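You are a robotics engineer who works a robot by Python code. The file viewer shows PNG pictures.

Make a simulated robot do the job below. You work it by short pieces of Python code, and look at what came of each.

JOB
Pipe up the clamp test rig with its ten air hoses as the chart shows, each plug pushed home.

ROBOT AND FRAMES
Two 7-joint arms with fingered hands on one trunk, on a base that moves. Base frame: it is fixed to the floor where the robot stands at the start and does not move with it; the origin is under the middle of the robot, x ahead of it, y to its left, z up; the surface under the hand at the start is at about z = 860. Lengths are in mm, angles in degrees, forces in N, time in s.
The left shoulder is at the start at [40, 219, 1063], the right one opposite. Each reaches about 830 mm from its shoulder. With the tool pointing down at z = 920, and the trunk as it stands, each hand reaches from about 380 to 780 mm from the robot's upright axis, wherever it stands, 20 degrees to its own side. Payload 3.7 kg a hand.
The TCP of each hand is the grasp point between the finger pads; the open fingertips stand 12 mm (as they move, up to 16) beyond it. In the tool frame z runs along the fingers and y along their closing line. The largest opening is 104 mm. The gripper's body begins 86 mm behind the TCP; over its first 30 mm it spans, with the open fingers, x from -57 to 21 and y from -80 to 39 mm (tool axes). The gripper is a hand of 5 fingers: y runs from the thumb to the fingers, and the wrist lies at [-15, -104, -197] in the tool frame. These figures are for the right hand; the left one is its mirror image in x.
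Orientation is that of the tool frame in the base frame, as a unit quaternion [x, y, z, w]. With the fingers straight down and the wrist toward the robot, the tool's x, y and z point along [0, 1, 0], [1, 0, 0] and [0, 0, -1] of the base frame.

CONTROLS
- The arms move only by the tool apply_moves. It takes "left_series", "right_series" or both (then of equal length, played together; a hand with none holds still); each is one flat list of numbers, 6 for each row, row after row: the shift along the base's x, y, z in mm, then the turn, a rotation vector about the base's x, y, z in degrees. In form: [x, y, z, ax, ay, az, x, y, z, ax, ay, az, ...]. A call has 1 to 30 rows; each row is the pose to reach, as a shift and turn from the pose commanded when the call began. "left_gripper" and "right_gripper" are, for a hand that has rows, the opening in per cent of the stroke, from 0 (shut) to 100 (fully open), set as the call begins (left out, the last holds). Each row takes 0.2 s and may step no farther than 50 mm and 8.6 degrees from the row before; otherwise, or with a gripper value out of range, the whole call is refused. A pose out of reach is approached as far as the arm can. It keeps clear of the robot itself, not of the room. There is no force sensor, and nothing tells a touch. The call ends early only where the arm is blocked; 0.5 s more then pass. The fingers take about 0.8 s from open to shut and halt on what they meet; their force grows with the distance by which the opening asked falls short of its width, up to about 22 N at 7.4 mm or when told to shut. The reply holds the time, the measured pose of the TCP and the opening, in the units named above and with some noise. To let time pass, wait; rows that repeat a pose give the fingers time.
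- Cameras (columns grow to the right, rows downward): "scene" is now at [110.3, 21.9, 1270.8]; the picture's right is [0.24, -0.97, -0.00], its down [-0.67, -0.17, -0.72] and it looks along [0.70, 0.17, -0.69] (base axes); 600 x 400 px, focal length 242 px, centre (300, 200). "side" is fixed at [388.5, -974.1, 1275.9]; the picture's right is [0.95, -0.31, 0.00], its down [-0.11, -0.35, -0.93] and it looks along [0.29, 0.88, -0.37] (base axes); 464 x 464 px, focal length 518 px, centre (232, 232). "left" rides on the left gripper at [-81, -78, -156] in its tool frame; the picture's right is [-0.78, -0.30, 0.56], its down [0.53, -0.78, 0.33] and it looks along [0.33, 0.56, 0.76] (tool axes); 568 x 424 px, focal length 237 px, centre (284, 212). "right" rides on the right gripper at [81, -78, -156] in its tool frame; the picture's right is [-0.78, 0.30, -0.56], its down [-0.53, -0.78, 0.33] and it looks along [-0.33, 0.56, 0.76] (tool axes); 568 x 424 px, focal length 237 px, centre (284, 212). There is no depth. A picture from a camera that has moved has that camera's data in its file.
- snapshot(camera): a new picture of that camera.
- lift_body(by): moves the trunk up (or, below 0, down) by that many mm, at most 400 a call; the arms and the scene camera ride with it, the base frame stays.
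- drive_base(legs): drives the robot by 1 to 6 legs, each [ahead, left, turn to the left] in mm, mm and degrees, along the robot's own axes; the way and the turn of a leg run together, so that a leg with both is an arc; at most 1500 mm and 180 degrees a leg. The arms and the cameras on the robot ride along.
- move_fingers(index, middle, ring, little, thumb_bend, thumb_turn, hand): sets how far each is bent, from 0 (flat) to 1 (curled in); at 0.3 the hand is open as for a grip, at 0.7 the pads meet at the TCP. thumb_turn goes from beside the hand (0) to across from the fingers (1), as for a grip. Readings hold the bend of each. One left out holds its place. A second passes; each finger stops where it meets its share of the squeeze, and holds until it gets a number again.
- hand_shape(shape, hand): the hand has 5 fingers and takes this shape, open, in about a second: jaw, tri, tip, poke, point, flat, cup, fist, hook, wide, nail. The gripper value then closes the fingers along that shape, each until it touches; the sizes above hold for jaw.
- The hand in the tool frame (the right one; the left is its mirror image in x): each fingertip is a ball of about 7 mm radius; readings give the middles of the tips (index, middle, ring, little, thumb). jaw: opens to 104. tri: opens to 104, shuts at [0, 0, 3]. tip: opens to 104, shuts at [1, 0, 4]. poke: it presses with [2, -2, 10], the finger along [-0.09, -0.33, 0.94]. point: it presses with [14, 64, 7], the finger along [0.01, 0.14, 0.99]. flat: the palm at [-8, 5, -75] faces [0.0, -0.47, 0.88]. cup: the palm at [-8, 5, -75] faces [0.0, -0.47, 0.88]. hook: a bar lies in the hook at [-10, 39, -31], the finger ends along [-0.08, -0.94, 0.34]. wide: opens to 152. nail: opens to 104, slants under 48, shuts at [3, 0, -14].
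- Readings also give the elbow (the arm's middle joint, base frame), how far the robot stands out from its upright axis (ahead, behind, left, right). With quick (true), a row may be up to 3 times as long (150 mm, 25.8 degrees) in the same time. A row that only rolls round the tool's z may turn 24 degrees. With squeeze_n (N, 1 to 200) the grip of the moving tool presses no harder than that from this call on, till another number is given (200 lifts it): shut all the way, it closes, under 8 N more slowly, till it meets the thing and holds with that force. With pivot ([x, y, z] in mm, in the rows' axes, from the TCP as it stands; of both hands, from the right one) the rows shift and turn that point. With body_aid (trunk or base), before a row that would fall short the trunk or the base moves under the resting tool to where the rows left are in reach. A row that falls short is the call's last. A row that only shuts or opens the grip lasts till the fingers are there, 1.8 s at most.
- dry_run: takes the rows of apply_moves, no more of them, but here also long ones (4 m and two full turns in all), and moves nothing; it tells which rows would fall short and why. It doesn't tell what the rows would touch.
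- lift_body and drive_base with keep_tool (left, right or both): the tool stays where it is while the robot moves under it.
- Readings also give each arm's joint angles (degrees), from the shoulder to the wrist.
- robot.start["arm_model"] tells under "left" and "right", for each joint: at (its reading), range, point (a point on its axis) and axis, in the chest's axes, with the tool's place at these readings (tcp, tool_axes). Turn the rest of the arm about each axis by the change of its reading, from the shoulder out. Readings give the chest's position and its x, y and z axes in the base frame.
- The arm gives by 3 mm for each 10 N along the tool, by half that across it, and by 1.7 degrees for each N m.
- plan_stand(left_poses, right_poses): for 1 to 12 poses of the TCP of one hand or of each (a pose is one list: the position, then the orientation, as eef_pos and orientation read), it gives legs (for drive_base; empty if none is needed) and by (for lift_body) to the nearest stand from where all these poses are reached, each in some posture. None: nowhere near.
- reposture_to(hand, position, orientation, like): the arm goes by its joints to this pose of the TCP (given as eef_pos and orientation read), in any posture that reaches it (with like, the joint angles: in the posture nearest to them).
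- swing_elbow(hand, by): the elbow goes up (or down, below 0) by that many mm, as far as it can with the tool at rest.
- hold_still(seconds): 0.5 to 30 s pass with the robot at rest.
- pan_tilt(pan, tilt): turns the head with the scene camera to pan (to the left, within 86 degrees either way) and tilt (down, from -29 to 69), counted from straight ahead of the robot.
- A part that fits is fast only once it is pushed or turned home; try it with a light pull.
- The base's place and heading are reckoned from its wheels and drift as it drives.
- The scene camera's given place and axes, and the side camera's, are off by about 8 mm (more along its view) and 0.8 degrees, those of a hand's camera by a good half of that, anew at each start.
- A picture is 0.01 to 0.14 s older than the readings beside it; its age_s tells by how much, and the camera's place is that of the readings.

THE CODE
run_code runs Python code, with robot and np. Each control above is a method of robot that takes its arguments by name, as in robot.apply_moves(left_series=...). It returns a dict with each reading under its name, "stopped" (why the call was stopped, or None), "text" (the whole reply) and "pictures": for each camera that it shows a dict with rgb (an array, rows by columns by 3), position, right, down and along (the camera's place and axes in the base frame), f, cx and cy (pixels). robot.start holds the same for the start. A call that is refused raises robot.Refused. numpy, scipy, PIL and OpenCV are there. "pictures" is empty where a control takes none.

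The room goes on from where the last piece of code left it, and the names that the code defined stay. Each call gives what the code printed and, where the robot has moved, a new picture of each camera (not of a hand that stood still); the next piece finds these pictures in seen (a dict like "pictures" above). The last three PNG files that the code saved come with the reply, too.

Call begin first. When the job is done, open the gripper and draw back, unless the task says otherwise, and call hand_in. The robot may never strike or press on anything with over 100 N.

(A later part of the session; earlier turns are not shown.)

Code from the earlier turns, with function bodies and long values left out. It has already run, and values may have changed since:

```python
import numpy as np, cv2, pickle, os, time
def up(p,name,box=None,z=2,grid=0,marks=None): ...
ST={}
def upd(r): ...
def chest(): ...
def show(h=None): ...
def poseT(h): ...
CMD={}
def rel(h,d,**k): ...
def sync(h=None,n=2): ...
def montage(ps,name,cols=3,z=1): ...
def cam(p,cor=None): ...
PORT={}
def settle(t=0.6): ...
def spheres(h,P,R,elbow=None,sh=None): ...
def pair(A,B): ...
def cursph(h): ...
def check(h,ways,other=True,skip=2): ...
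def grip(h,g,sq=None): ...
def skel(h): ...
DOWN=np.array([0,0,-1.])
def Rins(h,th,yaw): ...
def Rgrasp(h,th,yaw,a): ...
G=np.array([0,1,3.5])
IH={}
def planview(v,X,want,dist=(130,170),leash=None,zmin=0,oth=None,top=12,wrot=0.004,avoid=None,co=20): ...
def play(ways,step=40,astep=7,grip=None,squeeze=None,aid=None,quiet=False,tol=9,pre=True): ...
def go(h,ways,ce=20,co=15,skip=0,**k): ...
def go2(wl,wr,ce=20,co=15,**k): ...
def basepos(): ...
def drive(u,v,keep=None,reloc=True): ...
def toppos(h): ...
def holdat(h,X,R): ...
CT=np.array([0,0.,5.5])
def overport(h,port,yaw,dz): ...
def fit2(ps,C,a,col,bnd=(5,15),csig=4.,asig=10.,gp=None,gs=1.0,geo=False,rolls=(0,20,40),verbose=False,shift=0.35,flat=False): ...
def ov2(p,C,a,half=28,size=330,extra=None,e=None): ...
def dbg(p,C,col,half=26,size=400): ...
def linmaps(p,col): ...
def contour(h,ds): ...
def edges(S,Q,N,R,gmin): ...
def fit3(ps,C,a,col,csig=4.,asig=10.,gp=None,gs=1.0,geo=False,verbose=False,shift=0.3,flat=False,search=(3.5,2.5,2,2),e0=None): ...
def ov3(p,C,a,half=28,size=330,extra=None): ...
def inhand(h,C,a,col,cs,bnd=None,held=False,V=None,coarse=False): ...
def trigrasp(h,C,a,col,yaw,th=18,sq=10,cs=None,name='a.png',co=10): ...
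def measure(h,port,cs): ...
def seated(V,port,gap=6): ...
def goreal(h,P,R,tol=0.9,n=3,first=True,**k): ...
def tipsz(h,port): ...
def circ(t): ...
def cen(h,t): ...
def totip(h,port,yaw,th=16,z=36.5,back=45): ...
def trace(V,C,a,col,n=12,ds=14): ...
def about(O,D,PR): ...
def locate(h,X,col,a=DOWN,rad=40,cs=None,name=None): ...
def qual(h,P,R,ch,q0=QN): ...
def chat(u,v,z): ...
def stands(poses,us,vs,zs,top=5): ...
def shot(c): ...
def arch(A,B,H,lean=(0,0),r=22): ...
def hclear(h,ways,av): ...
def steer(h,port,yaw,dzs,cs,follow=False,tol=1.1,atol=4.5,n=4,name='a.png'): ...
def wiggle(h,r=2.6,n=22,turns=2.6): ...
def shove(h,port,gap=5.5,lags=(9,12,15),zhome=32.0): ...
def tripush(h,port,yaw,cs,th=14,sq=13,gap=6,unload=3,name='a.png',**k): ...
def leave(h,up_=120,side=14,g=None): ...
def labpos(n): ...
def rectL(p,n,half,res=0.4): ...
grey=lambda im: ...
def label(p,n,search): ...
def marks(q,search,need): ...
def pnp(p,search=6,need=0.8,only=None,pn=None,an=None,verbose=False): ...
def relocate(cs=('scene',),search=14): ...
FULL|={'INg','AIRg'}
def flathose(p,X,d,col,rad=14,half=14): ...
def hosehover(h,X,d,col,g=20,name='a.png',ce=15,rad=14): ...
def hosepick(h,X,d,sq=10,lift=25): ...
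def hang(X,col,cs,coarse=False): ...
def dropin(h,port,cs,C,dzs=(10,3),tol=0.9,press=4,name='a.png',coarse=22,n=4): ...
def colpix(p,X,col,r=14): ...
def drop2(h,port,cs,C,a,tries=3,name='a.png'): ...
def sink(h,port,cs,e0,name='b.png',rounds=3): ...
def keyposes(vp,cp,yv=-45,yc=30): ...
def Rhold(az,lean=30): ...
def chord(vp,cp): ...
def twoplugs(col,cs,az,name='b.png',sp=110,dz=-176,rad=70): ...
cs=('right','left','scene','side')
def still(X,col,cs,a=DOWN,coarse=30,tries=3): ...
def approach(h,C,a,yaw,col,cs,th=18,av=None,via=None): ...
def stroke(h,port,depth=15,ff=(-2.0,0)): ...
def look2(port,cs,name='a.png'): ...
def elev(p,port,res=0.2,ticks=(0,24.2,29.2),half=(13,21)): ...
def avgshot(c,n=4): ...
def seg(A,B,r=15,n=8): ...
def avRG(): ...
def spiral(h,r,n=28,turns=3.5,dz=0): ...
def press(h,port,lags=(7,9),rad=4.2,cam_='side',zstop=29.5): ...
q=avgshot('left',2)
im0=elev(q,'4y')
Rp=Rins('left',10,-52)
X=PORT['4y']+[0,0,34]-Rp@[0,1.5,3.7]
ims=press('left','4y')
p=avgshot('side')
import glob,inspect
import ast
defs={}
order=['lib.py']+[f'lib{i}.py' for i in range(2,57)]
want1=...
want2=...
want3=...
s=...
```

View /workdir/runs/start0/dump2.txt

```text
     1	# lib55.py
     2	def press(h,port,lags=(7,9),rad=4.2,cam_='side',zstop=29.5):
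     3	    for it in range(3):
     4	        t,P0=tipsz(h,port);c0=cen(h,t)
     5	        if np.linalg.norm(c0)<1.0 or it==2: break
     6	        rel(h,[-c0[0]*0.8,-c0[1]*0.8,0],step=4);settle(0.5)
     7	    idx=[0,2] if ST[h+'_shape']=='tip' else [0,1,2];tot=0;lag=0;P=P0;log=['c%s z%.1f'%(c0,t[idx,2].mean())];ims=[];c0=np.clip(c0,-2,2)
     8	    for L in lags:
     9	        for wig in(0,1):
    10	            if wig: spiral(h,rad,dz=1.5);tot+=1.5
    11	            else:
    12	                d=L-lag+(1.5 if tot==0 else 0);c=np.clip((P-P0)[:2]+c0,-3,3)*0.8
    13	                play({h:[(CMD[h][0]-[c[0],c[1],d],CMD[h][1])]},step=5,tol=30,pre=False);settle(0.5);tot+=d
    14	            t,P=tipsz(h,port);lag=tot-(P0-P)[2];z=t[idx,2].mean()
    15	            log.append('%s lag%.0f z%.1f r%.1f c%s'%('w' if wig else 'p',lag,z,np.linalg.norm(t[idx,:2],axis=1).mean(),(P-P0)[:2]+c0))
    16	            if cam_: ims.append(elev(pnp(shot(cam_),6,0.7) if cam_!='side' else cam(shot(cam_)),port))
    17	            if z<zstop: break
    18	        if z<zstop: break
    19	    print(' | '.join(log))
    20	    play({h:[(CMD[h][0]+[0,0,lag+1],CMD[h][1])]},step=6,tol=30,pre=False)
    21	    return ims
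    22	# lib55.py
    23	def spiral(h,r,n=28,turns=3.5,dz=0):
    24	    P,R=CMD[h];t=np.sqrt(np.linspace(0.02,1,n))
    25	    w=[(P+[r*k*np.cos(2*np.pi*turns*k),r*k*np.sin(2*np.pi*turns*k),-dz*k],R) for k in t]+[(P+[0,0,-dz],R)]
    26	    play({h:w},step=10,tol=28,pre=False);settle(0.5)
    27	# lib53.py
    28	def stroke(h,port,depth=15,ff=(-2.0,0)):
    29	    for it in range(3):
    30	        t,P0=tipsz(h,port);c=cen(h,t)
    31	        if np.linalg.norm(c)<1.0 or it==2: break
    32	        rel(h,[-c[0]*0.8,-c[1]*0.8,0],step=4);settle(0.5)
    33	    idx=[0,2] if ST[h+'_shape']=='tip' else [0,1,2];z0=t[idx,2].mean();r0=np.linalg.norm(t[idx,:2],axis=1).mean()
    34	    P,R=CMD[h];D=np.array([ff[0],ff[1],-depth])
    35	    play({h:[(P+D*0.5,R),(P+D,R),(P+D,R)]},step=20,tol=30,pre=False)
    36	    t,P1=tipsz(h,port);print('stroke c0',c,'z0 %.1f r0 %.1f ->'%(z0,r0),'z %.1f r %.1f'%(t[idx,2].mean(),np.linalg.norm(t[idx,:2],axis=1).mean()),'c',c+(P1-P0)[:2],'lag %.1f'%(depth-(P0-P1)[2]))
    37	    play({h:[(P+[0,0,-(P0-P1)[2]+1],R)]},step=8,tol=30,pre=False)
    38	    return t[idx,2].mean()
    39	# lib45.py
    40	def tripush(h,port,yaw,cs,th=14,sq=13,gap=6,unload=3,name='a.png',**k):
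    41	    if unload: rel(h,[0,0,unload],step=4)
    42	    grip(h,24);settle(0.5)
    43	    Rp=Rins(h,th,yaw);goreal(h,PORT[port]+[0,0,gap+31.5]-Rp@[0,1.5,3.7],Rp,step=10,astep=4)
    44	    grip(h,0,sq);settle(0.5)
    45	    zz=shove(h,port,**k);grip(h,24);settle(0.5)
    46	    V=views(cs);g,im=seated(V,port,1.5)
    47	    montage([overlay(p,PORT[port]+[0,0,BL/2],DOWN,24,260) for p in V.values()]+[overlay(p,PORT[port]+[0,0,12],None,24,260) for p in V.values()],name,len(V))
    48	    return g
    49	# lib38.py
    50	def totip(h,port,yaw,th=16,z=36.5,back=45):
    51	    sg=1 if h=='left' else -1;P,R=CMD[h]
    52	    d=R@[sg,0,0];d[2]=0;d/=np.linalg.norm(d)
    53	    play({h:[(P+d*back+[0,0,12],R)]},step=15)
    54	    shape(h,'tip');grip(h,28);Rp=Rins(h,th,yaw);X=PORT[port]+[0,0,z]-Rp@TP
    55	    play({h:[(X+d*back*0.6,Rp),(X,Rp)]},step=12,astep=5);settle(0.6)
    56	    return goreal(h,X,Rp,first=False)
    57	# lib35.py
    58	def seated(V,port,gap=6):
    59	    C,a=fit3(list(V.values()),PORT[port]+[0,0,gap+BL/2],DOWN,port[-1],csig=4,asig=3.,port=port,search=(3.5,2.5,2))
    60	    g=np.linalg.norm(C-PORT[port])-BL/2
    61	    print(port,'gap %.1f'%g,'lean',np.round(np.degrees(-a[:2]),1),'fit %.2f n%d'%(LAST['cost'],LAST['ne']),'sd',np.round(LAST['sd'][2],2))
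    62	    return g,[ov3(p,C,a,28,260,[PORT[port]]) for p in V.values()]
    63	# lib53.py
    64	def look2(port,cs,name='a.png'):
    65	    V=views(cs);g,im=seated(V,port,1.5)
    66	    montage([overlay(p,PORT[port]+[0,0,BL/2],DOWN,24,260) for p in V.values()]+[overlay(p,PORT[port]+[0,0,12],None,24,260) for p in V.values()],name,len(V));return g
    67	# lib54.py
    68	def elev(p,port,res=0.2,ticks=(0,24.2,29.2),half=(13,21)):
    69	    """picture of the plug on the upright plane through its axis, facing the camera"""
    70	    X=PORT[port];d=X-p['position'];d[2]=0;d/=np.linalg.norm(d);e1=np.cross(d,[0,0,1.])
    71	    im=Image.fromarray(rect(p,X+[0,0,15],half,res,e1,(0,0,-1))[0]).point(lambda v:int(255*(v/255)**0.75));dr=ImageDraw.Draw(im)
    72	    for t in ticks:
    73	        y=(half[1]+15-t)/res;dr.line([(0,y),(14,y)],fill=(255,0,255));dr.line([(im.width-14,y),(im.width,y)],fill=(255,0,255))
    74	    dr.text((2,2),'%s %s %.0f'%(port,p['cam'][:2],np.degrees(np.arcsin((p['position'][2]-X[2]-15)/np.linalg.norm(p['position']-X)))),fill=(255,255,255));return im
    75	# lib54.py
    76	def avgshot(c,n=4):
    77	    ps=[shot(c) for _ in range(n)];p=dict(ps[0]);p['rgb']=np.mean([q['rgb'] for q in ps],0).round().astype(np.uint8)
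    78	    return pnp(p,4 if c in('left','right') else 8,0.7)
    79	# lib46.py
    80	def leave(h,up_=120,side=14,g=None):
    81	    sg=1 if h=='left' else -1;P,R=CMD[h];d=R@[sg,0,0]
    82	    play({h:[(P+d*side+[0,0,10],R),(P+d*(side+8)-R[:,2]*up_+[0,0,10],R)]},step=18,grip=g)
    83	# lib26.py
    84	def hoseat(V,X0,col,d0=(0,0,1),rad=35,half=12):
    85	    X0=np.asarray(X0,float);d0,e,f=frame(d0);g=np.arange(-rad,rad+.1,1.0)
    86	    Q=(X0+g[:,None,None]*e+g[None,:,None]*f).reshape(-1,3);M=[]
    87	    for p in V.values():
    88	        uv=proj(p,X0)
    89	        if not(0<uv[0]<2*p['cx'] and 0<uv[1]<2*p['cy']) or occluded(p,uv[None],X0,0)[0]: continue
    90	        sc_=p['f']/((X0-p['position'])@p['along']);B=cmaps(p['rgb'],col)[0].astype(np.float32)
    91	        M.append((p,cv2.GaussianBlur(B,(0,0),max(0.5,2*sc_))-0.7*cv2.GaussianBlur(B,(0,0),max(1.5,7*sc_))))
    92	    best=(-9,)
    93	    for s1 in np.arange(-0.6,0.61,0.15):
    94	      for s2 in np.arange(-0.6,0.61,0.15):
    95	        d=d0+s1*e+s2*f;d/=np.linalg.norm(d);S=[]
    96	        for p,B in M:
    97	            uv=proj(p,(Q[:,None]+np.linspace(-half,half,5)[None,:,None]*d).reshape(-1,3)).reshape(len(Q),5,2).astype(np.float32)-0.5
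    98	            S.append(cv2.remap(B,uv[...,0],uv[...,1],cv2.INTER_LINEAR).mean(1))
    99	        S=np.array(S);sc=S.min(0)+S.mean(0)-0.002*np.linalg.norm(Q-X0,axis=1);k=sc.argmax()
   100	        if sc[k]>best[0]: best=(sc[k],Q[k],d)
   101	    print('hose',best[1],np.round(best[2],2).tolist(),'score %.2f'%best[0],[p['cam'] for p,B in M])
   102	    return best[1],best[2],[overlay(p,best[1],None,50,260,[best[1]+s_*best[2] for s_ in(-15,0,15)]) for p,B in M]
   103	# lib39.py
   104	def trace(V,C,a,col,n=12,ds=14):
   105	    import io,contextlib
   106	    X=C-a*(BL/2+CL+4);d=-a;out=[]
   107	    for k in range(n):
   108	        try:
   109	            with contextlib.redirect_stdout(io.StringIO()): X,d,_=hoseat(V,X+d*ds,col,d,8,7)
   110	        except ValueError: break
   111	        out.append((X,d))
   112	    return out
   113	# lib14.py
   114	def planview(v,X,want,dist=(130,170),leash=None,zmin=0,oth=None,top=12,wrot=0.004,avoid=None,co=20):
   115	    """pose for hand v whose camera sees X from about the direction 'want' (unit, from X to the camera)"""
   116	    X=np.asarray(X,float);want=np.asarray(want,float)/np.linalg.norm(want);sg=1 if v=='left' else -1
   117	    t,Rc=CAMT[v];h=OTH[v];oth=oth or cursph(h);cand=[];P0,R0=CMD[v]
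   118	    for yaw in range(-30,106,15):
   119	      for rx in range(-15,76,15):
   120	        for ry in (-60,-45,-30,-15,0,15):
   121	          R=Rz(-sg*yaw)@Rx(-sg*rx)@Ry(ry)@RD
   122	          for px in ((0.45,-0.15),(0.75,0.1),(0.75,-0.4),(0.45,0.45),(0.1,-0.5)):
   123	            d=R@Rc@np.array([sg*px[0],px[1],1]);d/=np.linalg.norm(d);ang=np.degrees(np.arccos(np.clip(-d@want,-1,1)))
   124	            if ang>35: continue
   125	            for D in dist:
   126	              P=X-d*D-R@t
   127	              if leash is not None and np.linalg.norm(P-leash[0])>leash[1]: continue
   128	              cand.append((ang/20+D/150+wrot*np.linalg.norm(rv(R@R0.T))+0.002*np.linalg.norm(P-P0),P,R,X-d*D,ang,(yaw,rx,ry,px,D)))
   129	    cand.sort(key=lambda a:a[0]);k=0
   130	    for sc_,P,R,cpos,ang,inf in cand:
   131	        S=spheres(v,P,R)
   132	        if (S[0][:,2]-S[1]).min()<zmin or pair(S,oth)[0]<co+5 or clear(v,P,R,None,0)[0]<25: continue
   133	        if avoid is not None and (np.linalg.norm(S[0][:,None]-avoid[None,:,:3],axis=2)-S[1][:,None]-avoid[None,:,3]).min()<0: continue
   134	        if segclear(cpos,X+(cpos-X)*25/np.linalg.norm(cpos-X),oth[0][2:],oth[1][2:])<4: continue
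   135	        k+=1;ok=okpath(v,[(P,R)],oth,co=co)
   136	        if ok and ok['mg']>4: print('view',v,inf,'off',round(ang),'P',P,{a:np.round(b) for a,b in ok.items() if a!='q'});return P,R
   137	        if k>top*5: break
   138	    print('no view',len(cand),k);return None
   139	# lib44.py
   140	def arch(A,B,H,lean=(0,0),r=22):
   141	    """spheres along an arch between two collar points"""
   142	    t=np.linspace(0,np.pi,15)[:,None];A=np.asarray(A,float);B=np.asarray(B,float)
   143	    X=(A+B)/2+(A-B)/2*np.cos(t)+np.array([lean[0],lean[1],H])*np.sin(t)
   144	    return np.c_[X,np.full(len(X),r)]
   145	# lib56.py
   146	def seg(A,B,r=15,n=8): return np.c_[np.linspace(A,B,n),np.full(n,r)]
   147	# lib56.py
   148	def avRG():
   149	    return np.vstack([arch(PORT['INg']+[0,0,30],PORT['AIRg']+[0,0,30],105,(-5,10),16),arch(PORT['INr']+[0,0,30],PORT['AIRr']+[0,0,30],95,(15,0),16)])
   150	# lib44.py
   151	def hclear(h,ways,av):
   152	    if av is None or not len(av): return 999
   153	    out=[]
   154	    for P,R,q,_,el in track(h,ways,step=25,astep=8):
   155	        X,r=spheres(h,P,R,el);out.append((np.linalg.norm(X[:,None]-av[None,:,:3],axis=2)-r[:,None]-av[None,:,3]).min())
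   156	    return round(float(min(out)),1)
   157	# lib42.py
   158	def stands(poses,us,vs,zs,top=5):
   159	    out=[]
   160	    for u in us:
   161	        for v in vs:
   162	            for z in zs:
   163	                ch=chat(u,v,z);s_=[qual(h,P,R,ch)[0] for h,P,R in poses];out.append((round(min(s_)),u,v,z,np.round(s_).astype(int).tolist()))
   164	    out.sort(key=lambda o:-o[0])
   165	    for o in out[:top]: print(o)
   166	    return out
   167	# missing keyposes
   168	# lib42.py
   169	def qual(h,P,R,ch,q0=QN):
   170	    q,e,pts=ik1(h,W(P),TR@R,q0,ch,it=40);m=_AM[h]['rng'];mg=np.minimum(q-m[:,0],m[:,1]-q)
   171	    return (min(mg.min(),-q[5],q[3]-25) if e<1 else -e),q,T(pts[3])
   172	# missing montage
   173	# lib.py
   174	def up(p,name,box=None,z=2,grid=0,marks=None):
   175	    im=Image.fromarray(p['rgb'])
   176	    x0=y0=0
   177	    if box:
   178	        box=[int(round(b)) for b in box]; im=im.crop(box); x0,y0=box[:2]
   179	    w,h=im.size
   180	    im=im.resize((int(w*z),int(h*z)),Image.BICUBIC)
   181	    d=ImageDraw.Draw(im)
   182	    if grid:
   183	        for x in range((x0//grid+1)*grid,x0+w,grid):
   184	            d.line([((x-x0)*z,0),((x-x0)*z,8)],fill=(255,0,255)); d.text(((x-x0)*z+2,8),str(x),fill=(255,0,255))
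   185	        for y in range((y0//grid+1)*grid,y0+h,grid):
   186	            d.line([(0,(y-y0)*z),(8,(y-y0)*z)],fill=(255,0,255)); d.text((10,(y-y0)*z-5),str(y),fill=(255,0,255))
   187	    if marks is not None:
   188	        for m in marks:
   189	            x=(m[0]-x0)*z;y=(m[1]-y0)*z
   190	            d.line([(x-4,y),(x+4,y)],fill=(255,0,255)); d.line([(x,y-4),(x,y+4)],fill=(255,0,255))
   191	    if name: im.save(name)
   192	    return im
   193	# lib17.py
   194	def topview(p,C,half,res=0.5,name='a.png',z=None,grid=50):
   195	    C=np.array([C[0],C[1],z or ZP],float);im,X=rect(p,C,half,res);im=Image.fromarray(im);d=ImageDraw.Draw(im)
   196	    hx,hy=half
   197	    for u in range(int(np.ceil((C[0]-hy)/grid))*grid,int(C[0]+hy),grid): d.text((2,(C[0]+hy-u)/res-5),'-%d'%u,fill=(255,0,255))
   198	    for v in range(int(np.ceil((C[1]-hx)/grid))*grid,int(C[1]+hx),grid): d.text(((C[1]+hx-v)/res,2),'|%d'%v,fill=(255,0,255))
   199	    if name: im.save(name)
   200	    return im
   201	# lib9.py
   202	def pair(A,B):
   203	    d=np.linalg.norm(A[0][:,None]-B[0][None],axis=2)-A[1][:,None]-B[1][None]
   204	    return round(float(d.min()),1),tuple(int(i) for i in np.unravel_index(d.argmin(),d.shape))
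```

```python
leave('left',60,40);settle();sync()
av=np.vstack([avRG(),seg(PORT['4y']+[0,0,30],toppos('right'),18)])
w=planview('left',PORT['4y']+[0,0,10],[0,0.93,0.36],dist=(160,200),avoid=av)
print(hclear('left',[w],av))
go('left',w,ce=10);settle(1)
p=avgshot('left');ps=avgshot('side')
montage([elev(p,'4y'),elev(p,'INg'),elev(p,'INr'),elev(ps,'4y'),elev(ps,'INg')],'a.png',5)
up(p,'b.png',None,2)
```

```text
view left (60, -15, -30, (0.75, -0.4), 160) off 17 P [ 725.8 -322.2  938.2] {'env': np.float64(38.0), 'oth': np.float64(103.0), 'mg': np.float64(40.0), 'el': array([ 331., -110., 1088.])}
64.4
at 1750 s; pictures: scene, left, side, a.png, b.png
```

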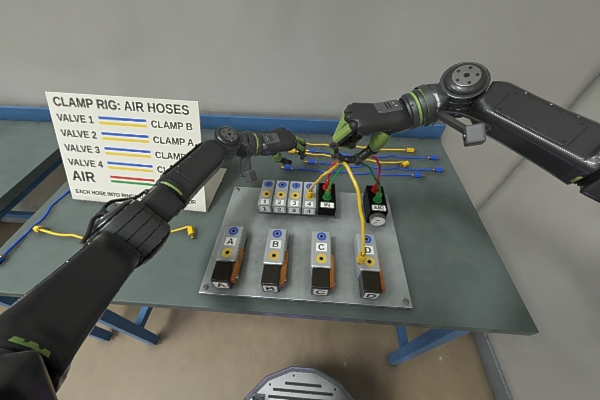

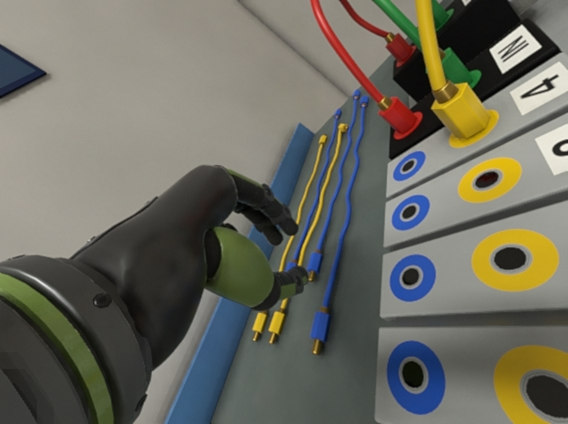

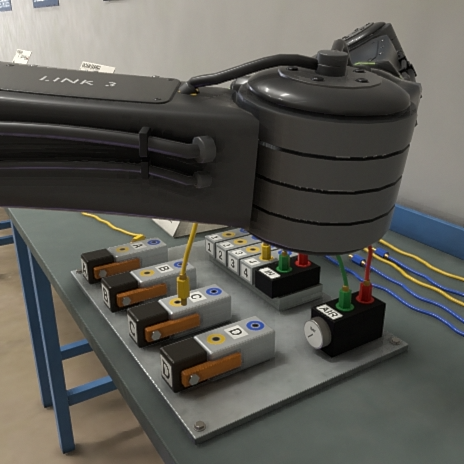

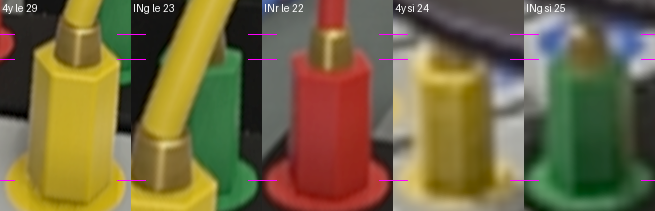

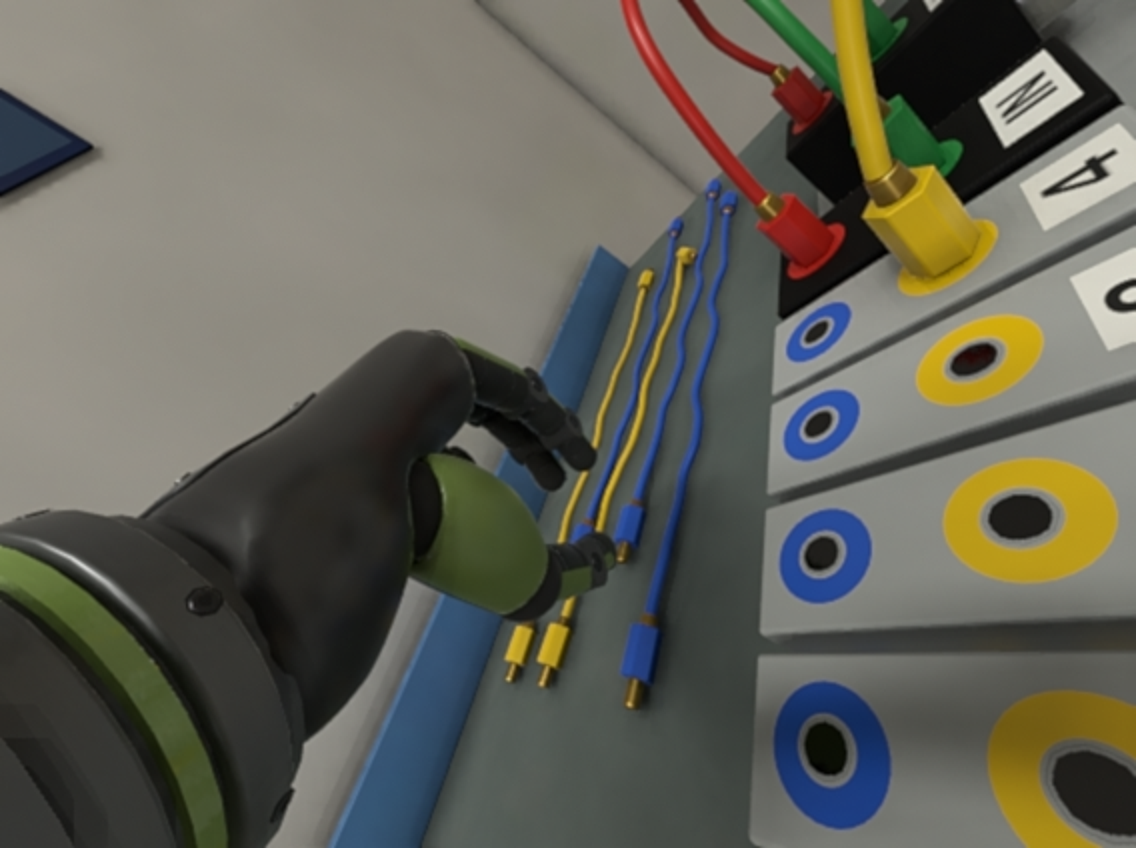

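```python
FULL.add('4y')
R0=Rins('left',18,0)
w=[(CMD['left'][0]+[-20,40,80],CMD['left'][1]),([560,-270,1030],Rins('left',18,-30)),([420,-340,1020],R0)]
w=[(np.array(P,float),R) for P,R in w]
print(hclear('left',w,av));check('left',w)
go('left',w,ce=10);settle(1)
upd(robot.swing_elbow(hand='right',by=100));sync()
C,a,V=still([400,-490,965],'y',cs,DOWN,45)
montage([ov3(p,C,a,45,260) for p in V.values()],'a.png',4);show()
```

```text
81.2
left ikerr 0.0 env (40.3, 'chart', 16) other (86.4, (4, 0)) q [ 70.5  45.5 -76.2 136.6  43.8 -81.   92.2] elb [ 277.3   22.7 1158.1]
plug [ 396.2 -499.8  972. ] axis [0.0, -0.0, -1.0] fit 0.40 n233/12 ['right', 'left', 'scene', 'side']
left T [ 421.7 -340.6 1020.1] z [-0.0, -0.31, -0.95] y [1.0, -0.0, 0.0] open 26.8 q [72.6, 45.2, -76.9, 136.6, 45.3, -81.2, 92.8] elb [ 279.    21.3 1161.2]
right T [ 507.9 -433.1 1117.4] z [-0.11, 0.49, -0.87] y [-0.19, 0.85, 0.5] open 0.0 q [99.2, 38.4, -102.5, 82.6, 164.4, -57.9, -82.1] elb [ 339.2 -807.7 1263.4]
at 1758 s; pictures: scene, left, side, a.png
```

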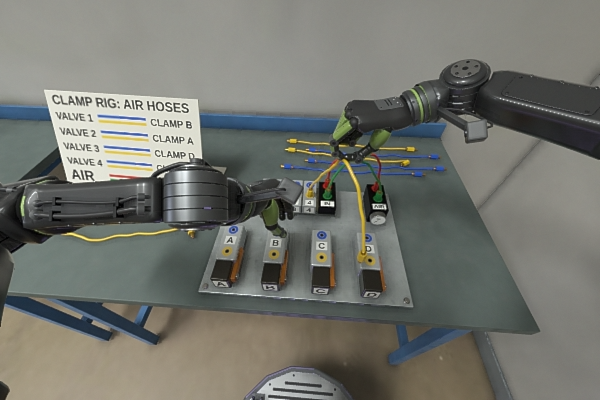

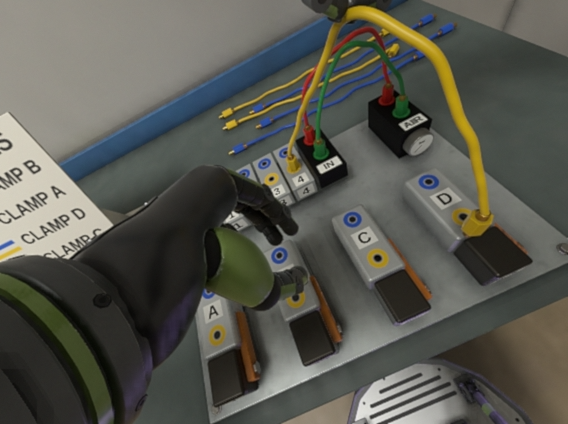

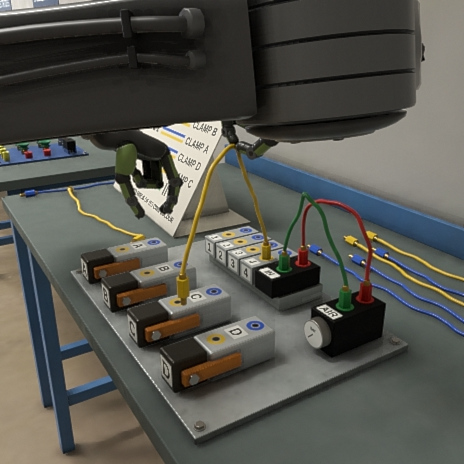

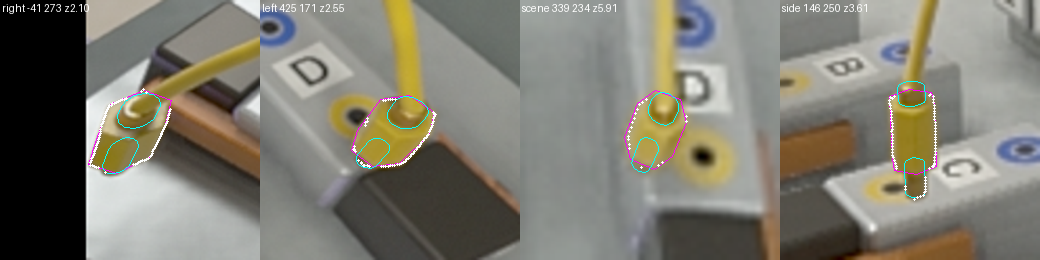

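```python
for yaw in(-30,-15,0,15,30):
    R=Rins('left',18,yaw)
    print(yaw,pair(spheres('left',C-R@CT,R),cursph('right')),pair(spheres('left',PORT['Cy']+[0,0,14]-R@CT,R),cursph('right')),qual('left',C-R@CT,R,chest())[:1],qual('left',PORT['Cy']+[0,0,14]-R@CT,R,chest())[:1])
C,a,V=approach('left',C,a,-5,'y',cs)
montage([ov3(p,C,a,45,260) for p in V.values()],'a.png',4)
```

```text
-30 (59.4, (13, 1)) (85.4, (13, 0)) (np.float64(24.75791669645301),) (np.float64(25.367650062635136),)
-15 (71.2, (13, 1)) (93.3, (13, 0)) (np.float64(21.78768426478156),) (np.float64(21.044499691111568),)
0 (79.7, (4, 1)) (101.0, (13, 0)) (np.float64(19.33599368166476),) (np.float64(19.021326233200924),)
15 (81.7, (4, 1)) (106.3, (4, 1)) (np.float64(6.016756505410001),) (np.float64(18.067977052596277),)
30 (86.5, (4, 1)) (112.3, (4, 1)) (np.float64(5.141645081912898),) (np.float64(4.839653358905792),)
pair at grasp (79.4, (13, 1))
plug [ 396.4 -500.5  971.3] axis [0.01, 0.0, -1.0] fit 0.34 n201/11 ['right', 'left', 'side']
at 1761 s; pictures: scene, left, side, a.png
```

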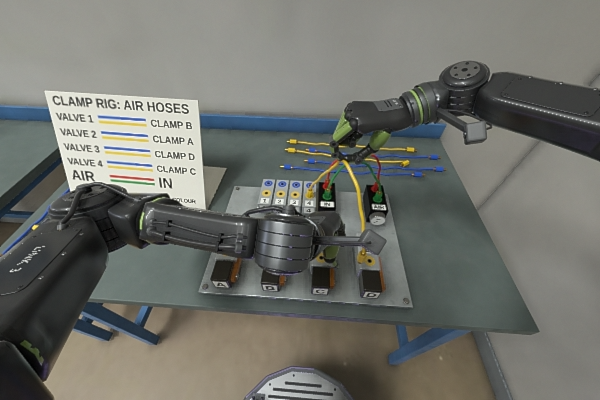

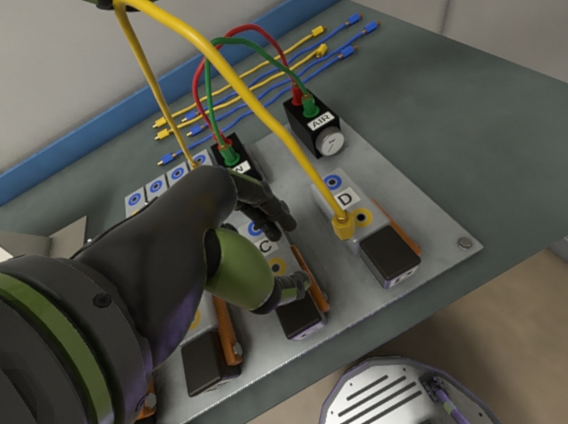

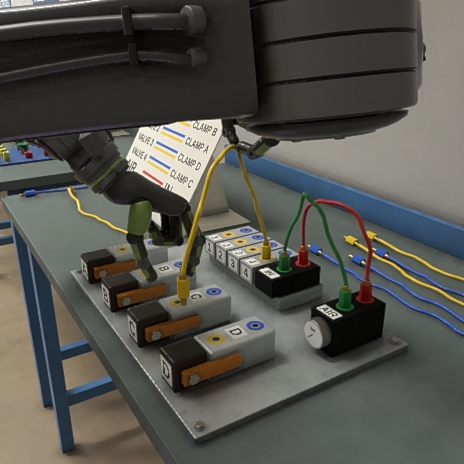

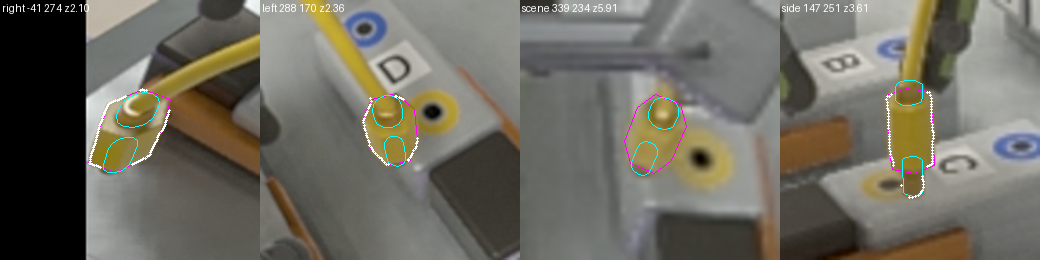

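```python
yaw=-5
C,a=trigrasp('left',C,a,'y',yaw,th=18,cs=cs,name='b.png')
Xh=toppos('right');print(Xh)
go2([overport('left','Cy',yaw,16)],[(CMD['right'][0]+[0,6,-24],CMD['right'][1])],ce=4,step=20);settle()
e,V=steer('left','Cy',yaw,[9,3],cs)
```

```text
left c [-1.3  0.   4.4] th 17.9 ph -4.5 open 33.4 tips y [ 23.6  24.8 -25.5] rings [17, 5, 11, 11] fit 1.01 n22 sd [3.7 4. ]
left c [-0.6  1.8  3.3] th 15.6 ph -6.3 open 0.0 tips y [ 0.5  0.8 -5.1] rings [17, 6, 11, 11] fit 0.49 n9 sd [2.9 3.1]
[ 509.8 -443.9 1127.8]
tip-port [ 1.7 -1.8 12.4] tilt 1.9 c [0.1 3.8 4.1] th 16 ph -8 fit 0.27 n13 lag [-0.1 -1.3 -2.2] [13, 6, 13, 12]
tip-port [2.4 3.6 9.1] tilt 2.1 c [0.5 6.3 3.8] th 17 ph -8 fit 0.20 n2 lag [ 0.4  0.3 -3.2] [14, 6, 13, 12]
tip-port [ 2.  -0.7  7.4] tilt 4.9 c [0.4 6.8 5.3] th 19 ph -11 fit 0.42 n19 lag [-0.5 -0.7 -3.5] [14, 6, 13, 13]
tip-port [-0.7  2.   5.4] tilt 3.2 c [0.4 6.4 5.1] th 17 ph -10 fit 0.04 n4 lag [ 0.   1.1 -0.8] [14, 6, 13, 12]
tip-port [ 0.3 -1.   3.7] tilt 6.1 c [0.3 7.6 6.5] th 18 ph -12 fit 0.39 n22 lag [-0.6 -0.7 -0.8] [14, 6, 14, 11]
tip-port [-0.7 -0.5  1.8] tilt 8.5 c [0.1 8.5 5.2] th 21 ph -19 fit 0.21 n22 lag [ 1.5 -1.3 -1.5] [15, 5, 16, 11]
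=> e [-0.2 -0.9  1.4] tilt 3.9
at 1794 s; pictures: scene, right, left, side, b.png, a.png
```

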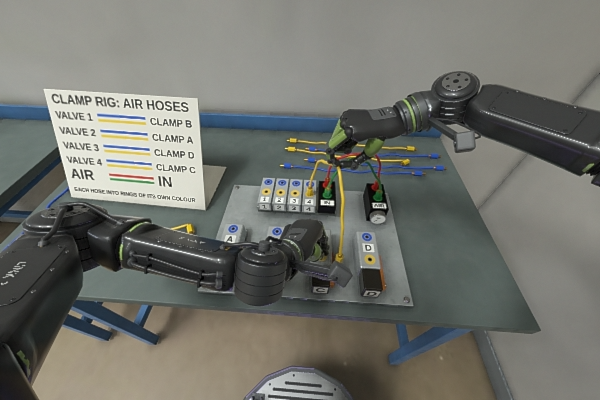

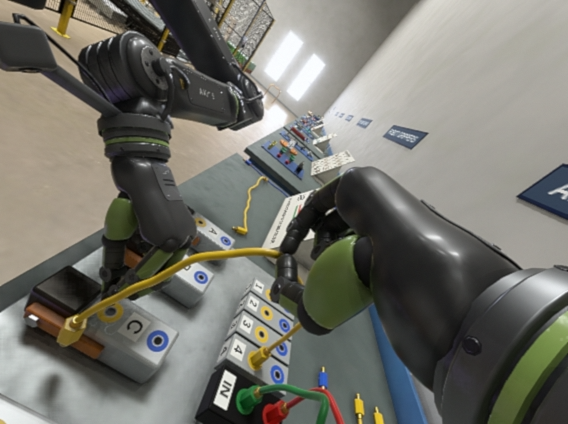

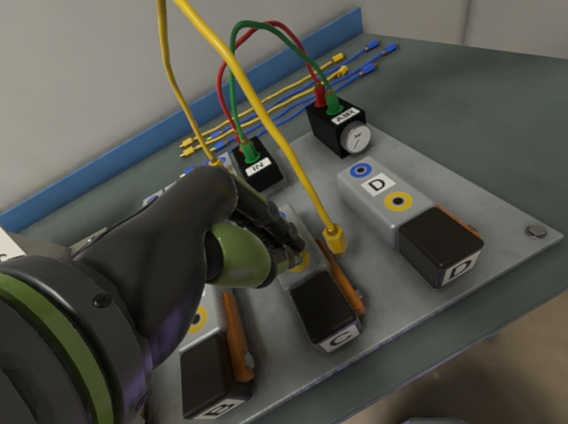

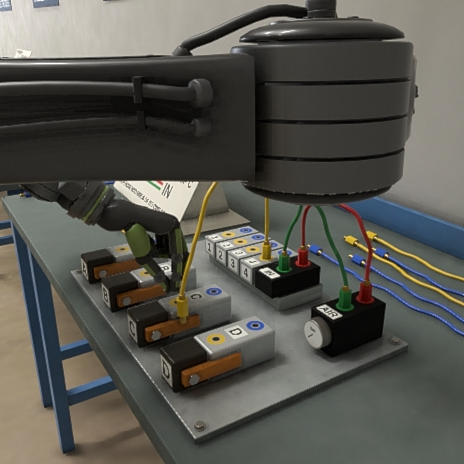

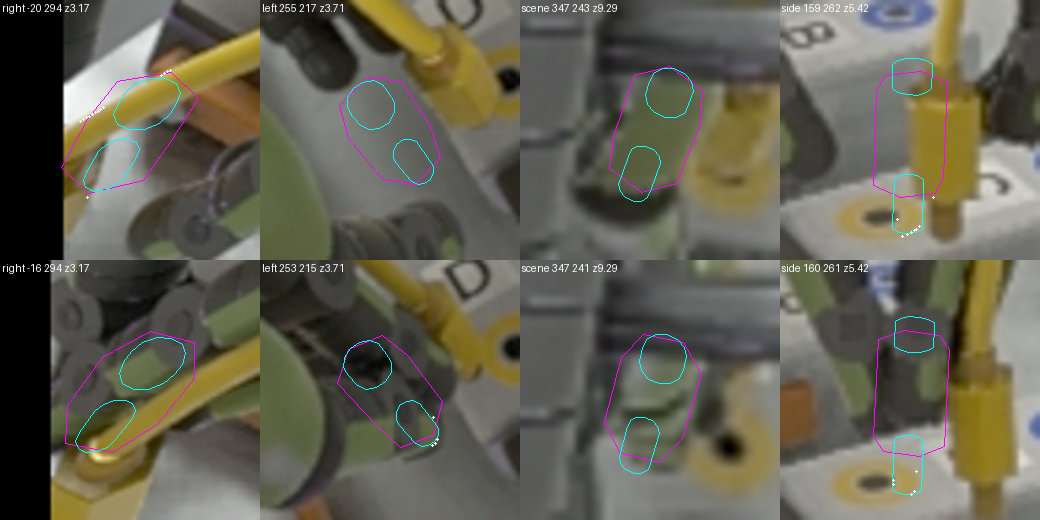

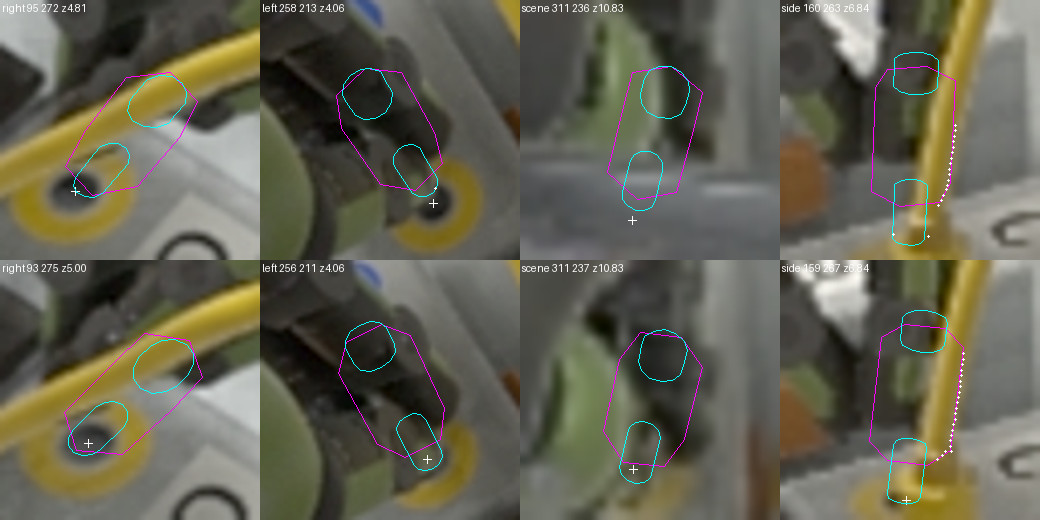

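```python
P,R=CMD['left']
go('left',[(P+[0,20,25],R),(P+[-5,70,70],Rins('left',18,5))],ce=4,grip=32)
Xh=np.array([512,-432,1126.])
go('right',holdat('right',Xh,Rhold(-12,30)),step=15,astep=4);settle(2)
upd(robot.swing_elbow(hand='right',by=100));sync()
C,a,V=still([400,-450,968],'y',cs,DOWN,55)
montage([ov3(p,C,a,45,260) for p in V.values()],'a.png',4);show()
tr=trace(V,C,a,'y',7)
for X,d in tr: print(X-C,np.round(d,2))
```

```text
plug [ 399.2 -428.2  951.3] axis [0.01, 0.02, -1.0] fit 0.37 n196/17 ['right', 'left', 'scene', 'side']
left T [ 405.7 -351.2 1003.5] z [0.03, -0.31, -0.95] y [1.0, 0.09, 0.0] open 33.6 q [73.4, 41.1, -81.5, 139.3, 40.1, -87.6, 103.6] elb [ 292.6    3.3 1152.1]
right T [ 516.2 -424.6 1117.8] z [0.1, 0.49, -0.86] y [0.18, 0.85, 0.5] open 0.0 q [110.4, 45.1, -114.4, 102.7, 162.6, -23.9, -67.7] elb [ 308.  -840.4 1297.5]
[ 5.8 -0.7 35.8] [ 0.4 -0.   0.9]
[10.5 -1.  49. ] [ 0.4 -0.   0.9]
[16.2 -2.2 61.8] [ 0.4 -0.   0.9]
[21.9 -2.5 74.6] [ 0.4 -0.   0.9]
[27.6 -2.7 87.4] [0.5 0.1 0.8]
[35.5 -2.8 99.1] [ 0.4 -0.1  0.9]
[ 41.7  -2.5 111.7] [ 0.3 -0.   0.9]
at 1806 s; pictures: scene, right, left, side, a.png
```

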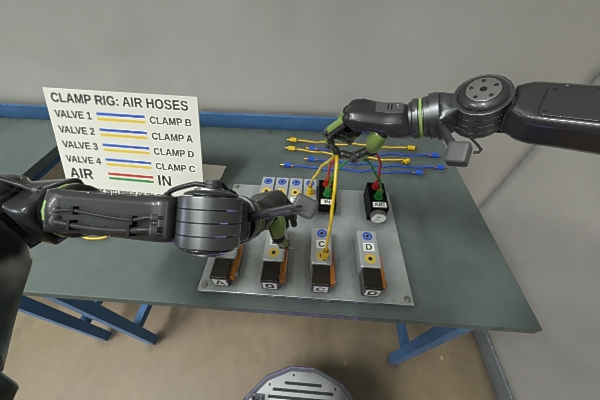

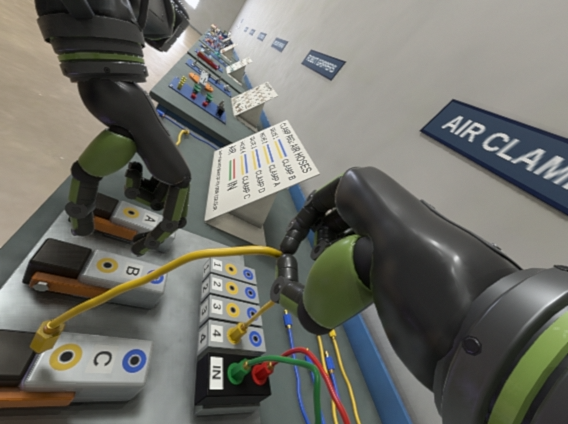

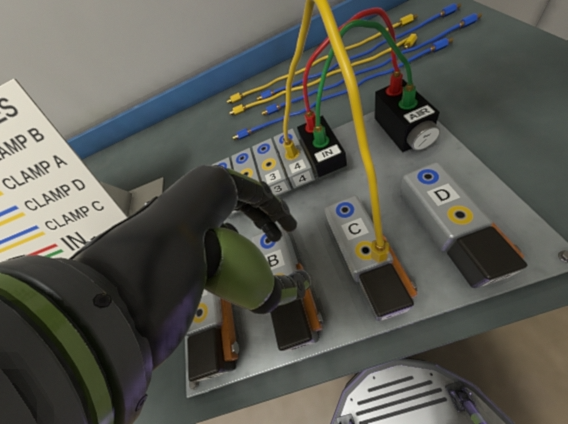

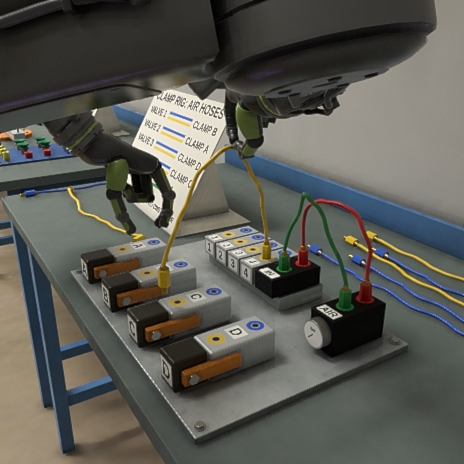

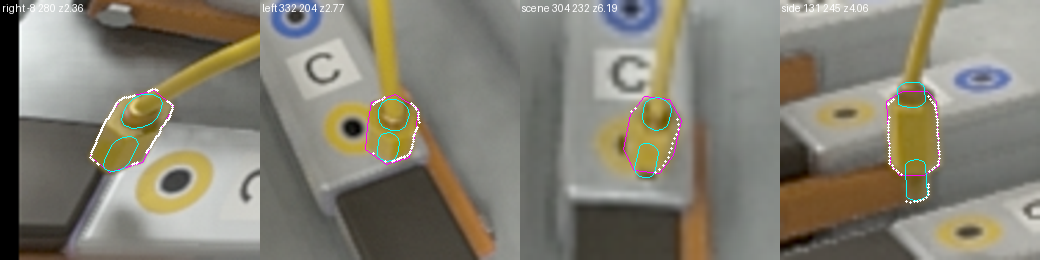

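```python
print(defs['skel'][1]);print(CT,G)
src='''
def skelT(h):
    P,R=poseT(h);s=skel(h);return np.c_[(s[:,:3]-P)@R,s[:,3]]
def hosegap(h,C,a,tr,yaw,th=18,S=None):
    S=skelT(h) if S is None else S;R=Rgrasp(h,th,yaw,a);P=C-R@CT
    H=(np.array([x for x,d in tr])-P)@R;H=np.vstack([H,(H[1:]+H[:-1])/2]);sg=1 if h=='left' else -1
    return round(min(float((np.linalg.norm(H[:,None]-[sg*s,0,0]-S[None,:,:3],axis=2)-S[:,3]-3).min()) for s in(0,10,20,30)),1)
def trigrasp(h,C,a,col,yaw,th=18,sq=10,cs=None,name='a.png',co=10):
    cs=cs or (h,'scene','side');sg=1 if h=='left' else -1
    R=Rgrasp(h,th,yaw,a);sync(h,1)
    go(h,[(C-R@CT+R@[sg*30,0,-5],R),(C-R@CT,R)],step=12,co=co,ce=4);settle(0.8)
    for it in range(5):
        C1,a1,V=inhand(h,C,a,col,cs,coarse=False);e=IH[h][0]-CT
        if LAST['ne']<70 or LAST['cost']>0.8:
            C1,a1,V=still(C,col,cs,a,25);P_,R_=V[h]['real'];e=R_.T@(C1-P_)-CT
            if np.linalg.norm(e)>8 or LAST['ne']<70:
                montage([ov3(p,C1,a1,40,260) for p in V.values()],name,4);raise RuntimeError('plug moved away %s'%e)
        C,a=C1,a1
        if abs(e[0])<1.4 and abs(e[2])<1.6 and abs(e[1])<3: break
        if it==4: print('not centred');break
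        rel(h,R@e*0.85,step=8);settle(0.8)
    ims=[ov3(p,C,a,30,260) for p in V.values()]
    grip(h,0,sq);settle(0.8)
    C,a,V=inhand(h,C,a,col,cs,held=True)
    montage(ims+[ov3(p,C,a,30,260) for p in V.values()],name,len(ims))
    if ST[h+'_opening']<6: raise RuntimeError('empty grip')
    return C,a
'''
open('/workdir/runs/start0/lib57.py','w').write(src);exec(src)
for th in(18,24):
  for yaw in(-15,0,10,20,30,45):
    R=Rins('left',th,yaw);print(th,yaw,hosegap('left',C,a,tr,yaw,th),np.round(qual('left',C-R@CT,R,chest(),ST['left_joint angles'])[0]),np.round(qual('left',C-R@CT,R,chest(),ST['left_joint angles'])[1]))
```

```text
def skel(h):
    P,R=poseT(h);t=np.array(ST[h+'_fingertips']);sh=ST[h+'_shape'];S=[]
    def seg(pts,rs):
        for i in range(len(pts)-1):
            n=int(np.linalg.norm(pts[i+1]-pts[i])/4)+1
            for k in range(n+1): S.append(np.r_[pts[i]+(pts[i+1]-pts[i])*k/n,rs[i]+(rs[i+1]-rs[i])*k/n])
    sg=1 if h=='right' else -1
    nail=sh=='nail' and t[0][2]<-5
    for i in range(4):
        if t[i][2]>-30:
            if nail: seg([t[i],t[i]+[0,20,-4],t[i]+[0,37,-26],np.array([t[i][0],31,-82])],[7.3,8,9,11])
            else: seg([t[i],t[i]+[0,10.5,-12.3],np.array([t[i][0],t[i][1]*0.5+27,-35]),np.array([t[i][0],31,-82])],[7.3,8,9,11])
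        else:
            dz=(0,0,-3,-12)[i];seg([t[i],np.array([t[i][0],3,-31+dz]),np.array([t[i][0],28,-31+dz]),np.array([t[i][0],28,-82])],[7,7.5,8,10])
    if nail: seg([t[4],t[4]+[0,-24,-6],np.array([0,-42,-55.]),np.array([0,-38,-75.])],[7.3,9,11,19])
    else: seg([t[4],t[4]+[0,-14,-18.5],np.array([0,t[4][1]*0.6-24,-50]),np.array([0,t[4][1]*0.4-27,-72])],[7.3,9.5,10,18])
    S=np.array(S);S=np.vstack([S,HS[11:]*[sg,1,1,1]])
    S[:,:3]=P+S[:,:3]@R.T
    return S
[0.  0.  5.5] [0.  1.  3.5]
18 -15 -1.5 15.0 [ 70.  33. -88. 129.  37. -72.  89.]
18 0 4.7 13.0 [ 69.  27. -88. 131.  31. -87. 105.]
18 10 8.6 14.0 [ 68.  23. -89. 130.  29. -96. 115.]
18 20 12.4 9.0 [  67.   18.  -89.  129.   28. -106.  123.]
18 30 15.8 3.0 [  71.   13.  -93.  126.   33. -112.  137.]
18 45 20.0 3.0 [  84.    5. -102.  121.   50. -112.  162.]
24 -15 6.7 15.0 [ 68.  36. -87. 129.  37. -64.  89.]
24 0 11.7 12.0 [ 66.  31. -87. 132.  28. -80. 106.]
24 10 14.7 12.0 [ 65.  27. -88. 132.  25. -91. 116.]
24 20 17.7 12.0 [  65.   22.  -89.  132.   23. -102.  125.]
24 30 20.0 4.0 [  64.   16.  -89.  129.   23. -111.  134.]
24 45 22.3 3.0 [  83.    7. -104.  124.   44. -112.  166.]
at 1806 s; pictures: none, as the robot has not moved
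```

```python
yaw=10
C,a,V=approach('left',C,a,yaw,'y',cs,th=21)
C,a=trigrasp('left',C,a,'y',yaw,th=21,cs=cs,name='b.png')
```

```text
pair at grasp (93.9, (4, 1))
left ikerr 8.7 env (36.4, 'clamps', 1) other (124.5, (4, 0)) q [ 64.6  34.2 -88.8 137.1  24.4 -91.2 112.8] elb [ 299.6  -26.3 1103.4]
Traceback (most recent call last):
  File "code208", line 2, in <module>
    C,a,V=approach('left',C,a,yaw,'y',cs,th=21)
          ~~~~~~~~^^^^^^^^^^^^^^^^^^^^^^^^^^^^^
RuntimeError: path not clear
at 1806 s; pictures: none, as the robot has not moved
```

```python
R=Rins('left',21,10)
poses=[('left',C-R@CT,R),('left',C-R@CT+R@[75,0,-70],R),('left',PORT['Cy']+[0,0,31]-Rins('left',12,10)@CT,Rins('left',12,10)),('right',)+CMD['right'],('left',)+CMD['left']]
print(basepos(),ST['chest position'])
o=stands(poses,[-80,-50,-20,20],[-500,-460,-420,-380],[1200,1260,1320],8)
```

```text
[  24.8 -420.8    0. ] [127.2, -399.6, 1219.7]
(28, -80, -380, 1320, [39, 28, 34, 45, 34])
(25, -80, -420, 1320, [40, 25, 39, 45, 31])
(24, -80, -460, 1320, [36, 24, 41, 45, 29])
(23, -80, -500, 1320, [33, 23, 40, 43, 28])
(23, -80, -380, 1260, [34, 23, 31, 47, 30])
(22, -50, -380, 1320, [37, 22, 34, 48, 28])
(21, -80, -420, 1260, [34, 21, 33, 48, 27])
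(21, -80, -380, 1200, [29, 21, 26, 47, 28])
at 1806 s; pictures: none, as the robot has not moved
```

```python
src='''
def trunkk(z,keep='both'):
    d=z-ST['chest position'][2]
    if abs(d)>4:
        r=upd(robot.lift_body(by=float(d),keep_tool=keep))
        if r['stopped']: print('LIFT STOPPED',r['stopped'])
        settle(0.5);sync(n=1)
'''
open('/workdir/runs/start0/lib57.py','a').write(src);exec(src)
trunkk(1280);drive(-60,-400,keep='both');show();settle(1.5)
print(toppos('right'),PORT['Cy'])
C,a,V=still(PORT['Cy']+[-20,-5,46],'y',cs,DOWN,40)
C,a,V=approach('left',C,a,yaw,'y',cs,th=21)
C,a=trigrasp('left',C,a,'y',yaw,th=21,cs=cs,name='b.png')
```

```text
rig at [1.53, 20.44, 0.0, 1.65] marks 14 rms 0.11 base [ -56.3 -398.1    0. ]
left T [ 407.  -352.9 1003.9] z [0.03, -0.31, -0.95] y [1.0, 0.09, 0.0] open 33.6 q [74.3, 35.1, -81.7, 121.6, 41.1, -79.0, 95.6] elb [ 233.     1.1 1161.8]
right T [ 516.1 -423.5 1116.3] z [0.1, 0.49, -0.86] y [0.18, 0.85, 0.5] open 0.0 q [101.4, 39.4, -107.4, 80.6, 163.8, -38.0, -73.9] elb [ 258.6 -790.4 1277.2]
[ 510.7 -433.1 1126. ] [ 420.1 -422.6  904.9]
plug [ 398.9 -433.5  952.5] axis [0.01, 0.0, -1.0] fit 0.40 n207/14 ['right', 'left', 'scene', 'side']
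pair at grasp (91.5, (4, 1))
plug [ 397.2 -437.9  953.4] axis [-0.0, 0.02, -1.0] fit 0.40 n221/10 ['right', 'left', 'scene', 'side']
left c [-0.7  4.1  7.6] th 19.6 ph -1.5 open 33.6 tips y [ 23.7  23.6 -25.3] rings [15, 13, 14, 12] fit 0.50 n103 sd [0.5 1.1]
left c [-4.7 -0.3  4.4] th 16.2 ph -2.0 open 33.6 tips y [ 23.7  23.6 -25.3] rings [14, 13, 14, 12] fit 0.49 n145 sd [0.4 0.7]
left c [-1.6 -0.3  7. ] th 16.2 ph -2.7 open 33.6 tips y [ 23.7  23.6 -25.3] rings [14, 13, 14, 12] fit 0.39 n170 sd [0.4 0.6]
left c [-2.2 -1.2  8.3] th 16.3 ph -3.1 open 33.6 tips y [ 23.7  23.6 -25.3] rings [14, 13, 14, 11] fit 0.45 n173 sd [0.4 0.7]
left c [-3.8  1.4  4.2] th 20.6 ph 0.4 open 33.6 tips y [ 23.7  23.6 -25.3] rings [14, 13, 14, 12] fit 0.40 n173 sd [0.3 0.5]
not centred
left c [-6.  -0.4  2.7] th 17.4 ph -4.4 open 7.0 tips y [  9.4   5.6 -13.7] rings [15, 13, 14, 13] fit 0.27 n83 sd [0.6 0.9]
at 1831 s; pictures: scene, left, side, b.png
```

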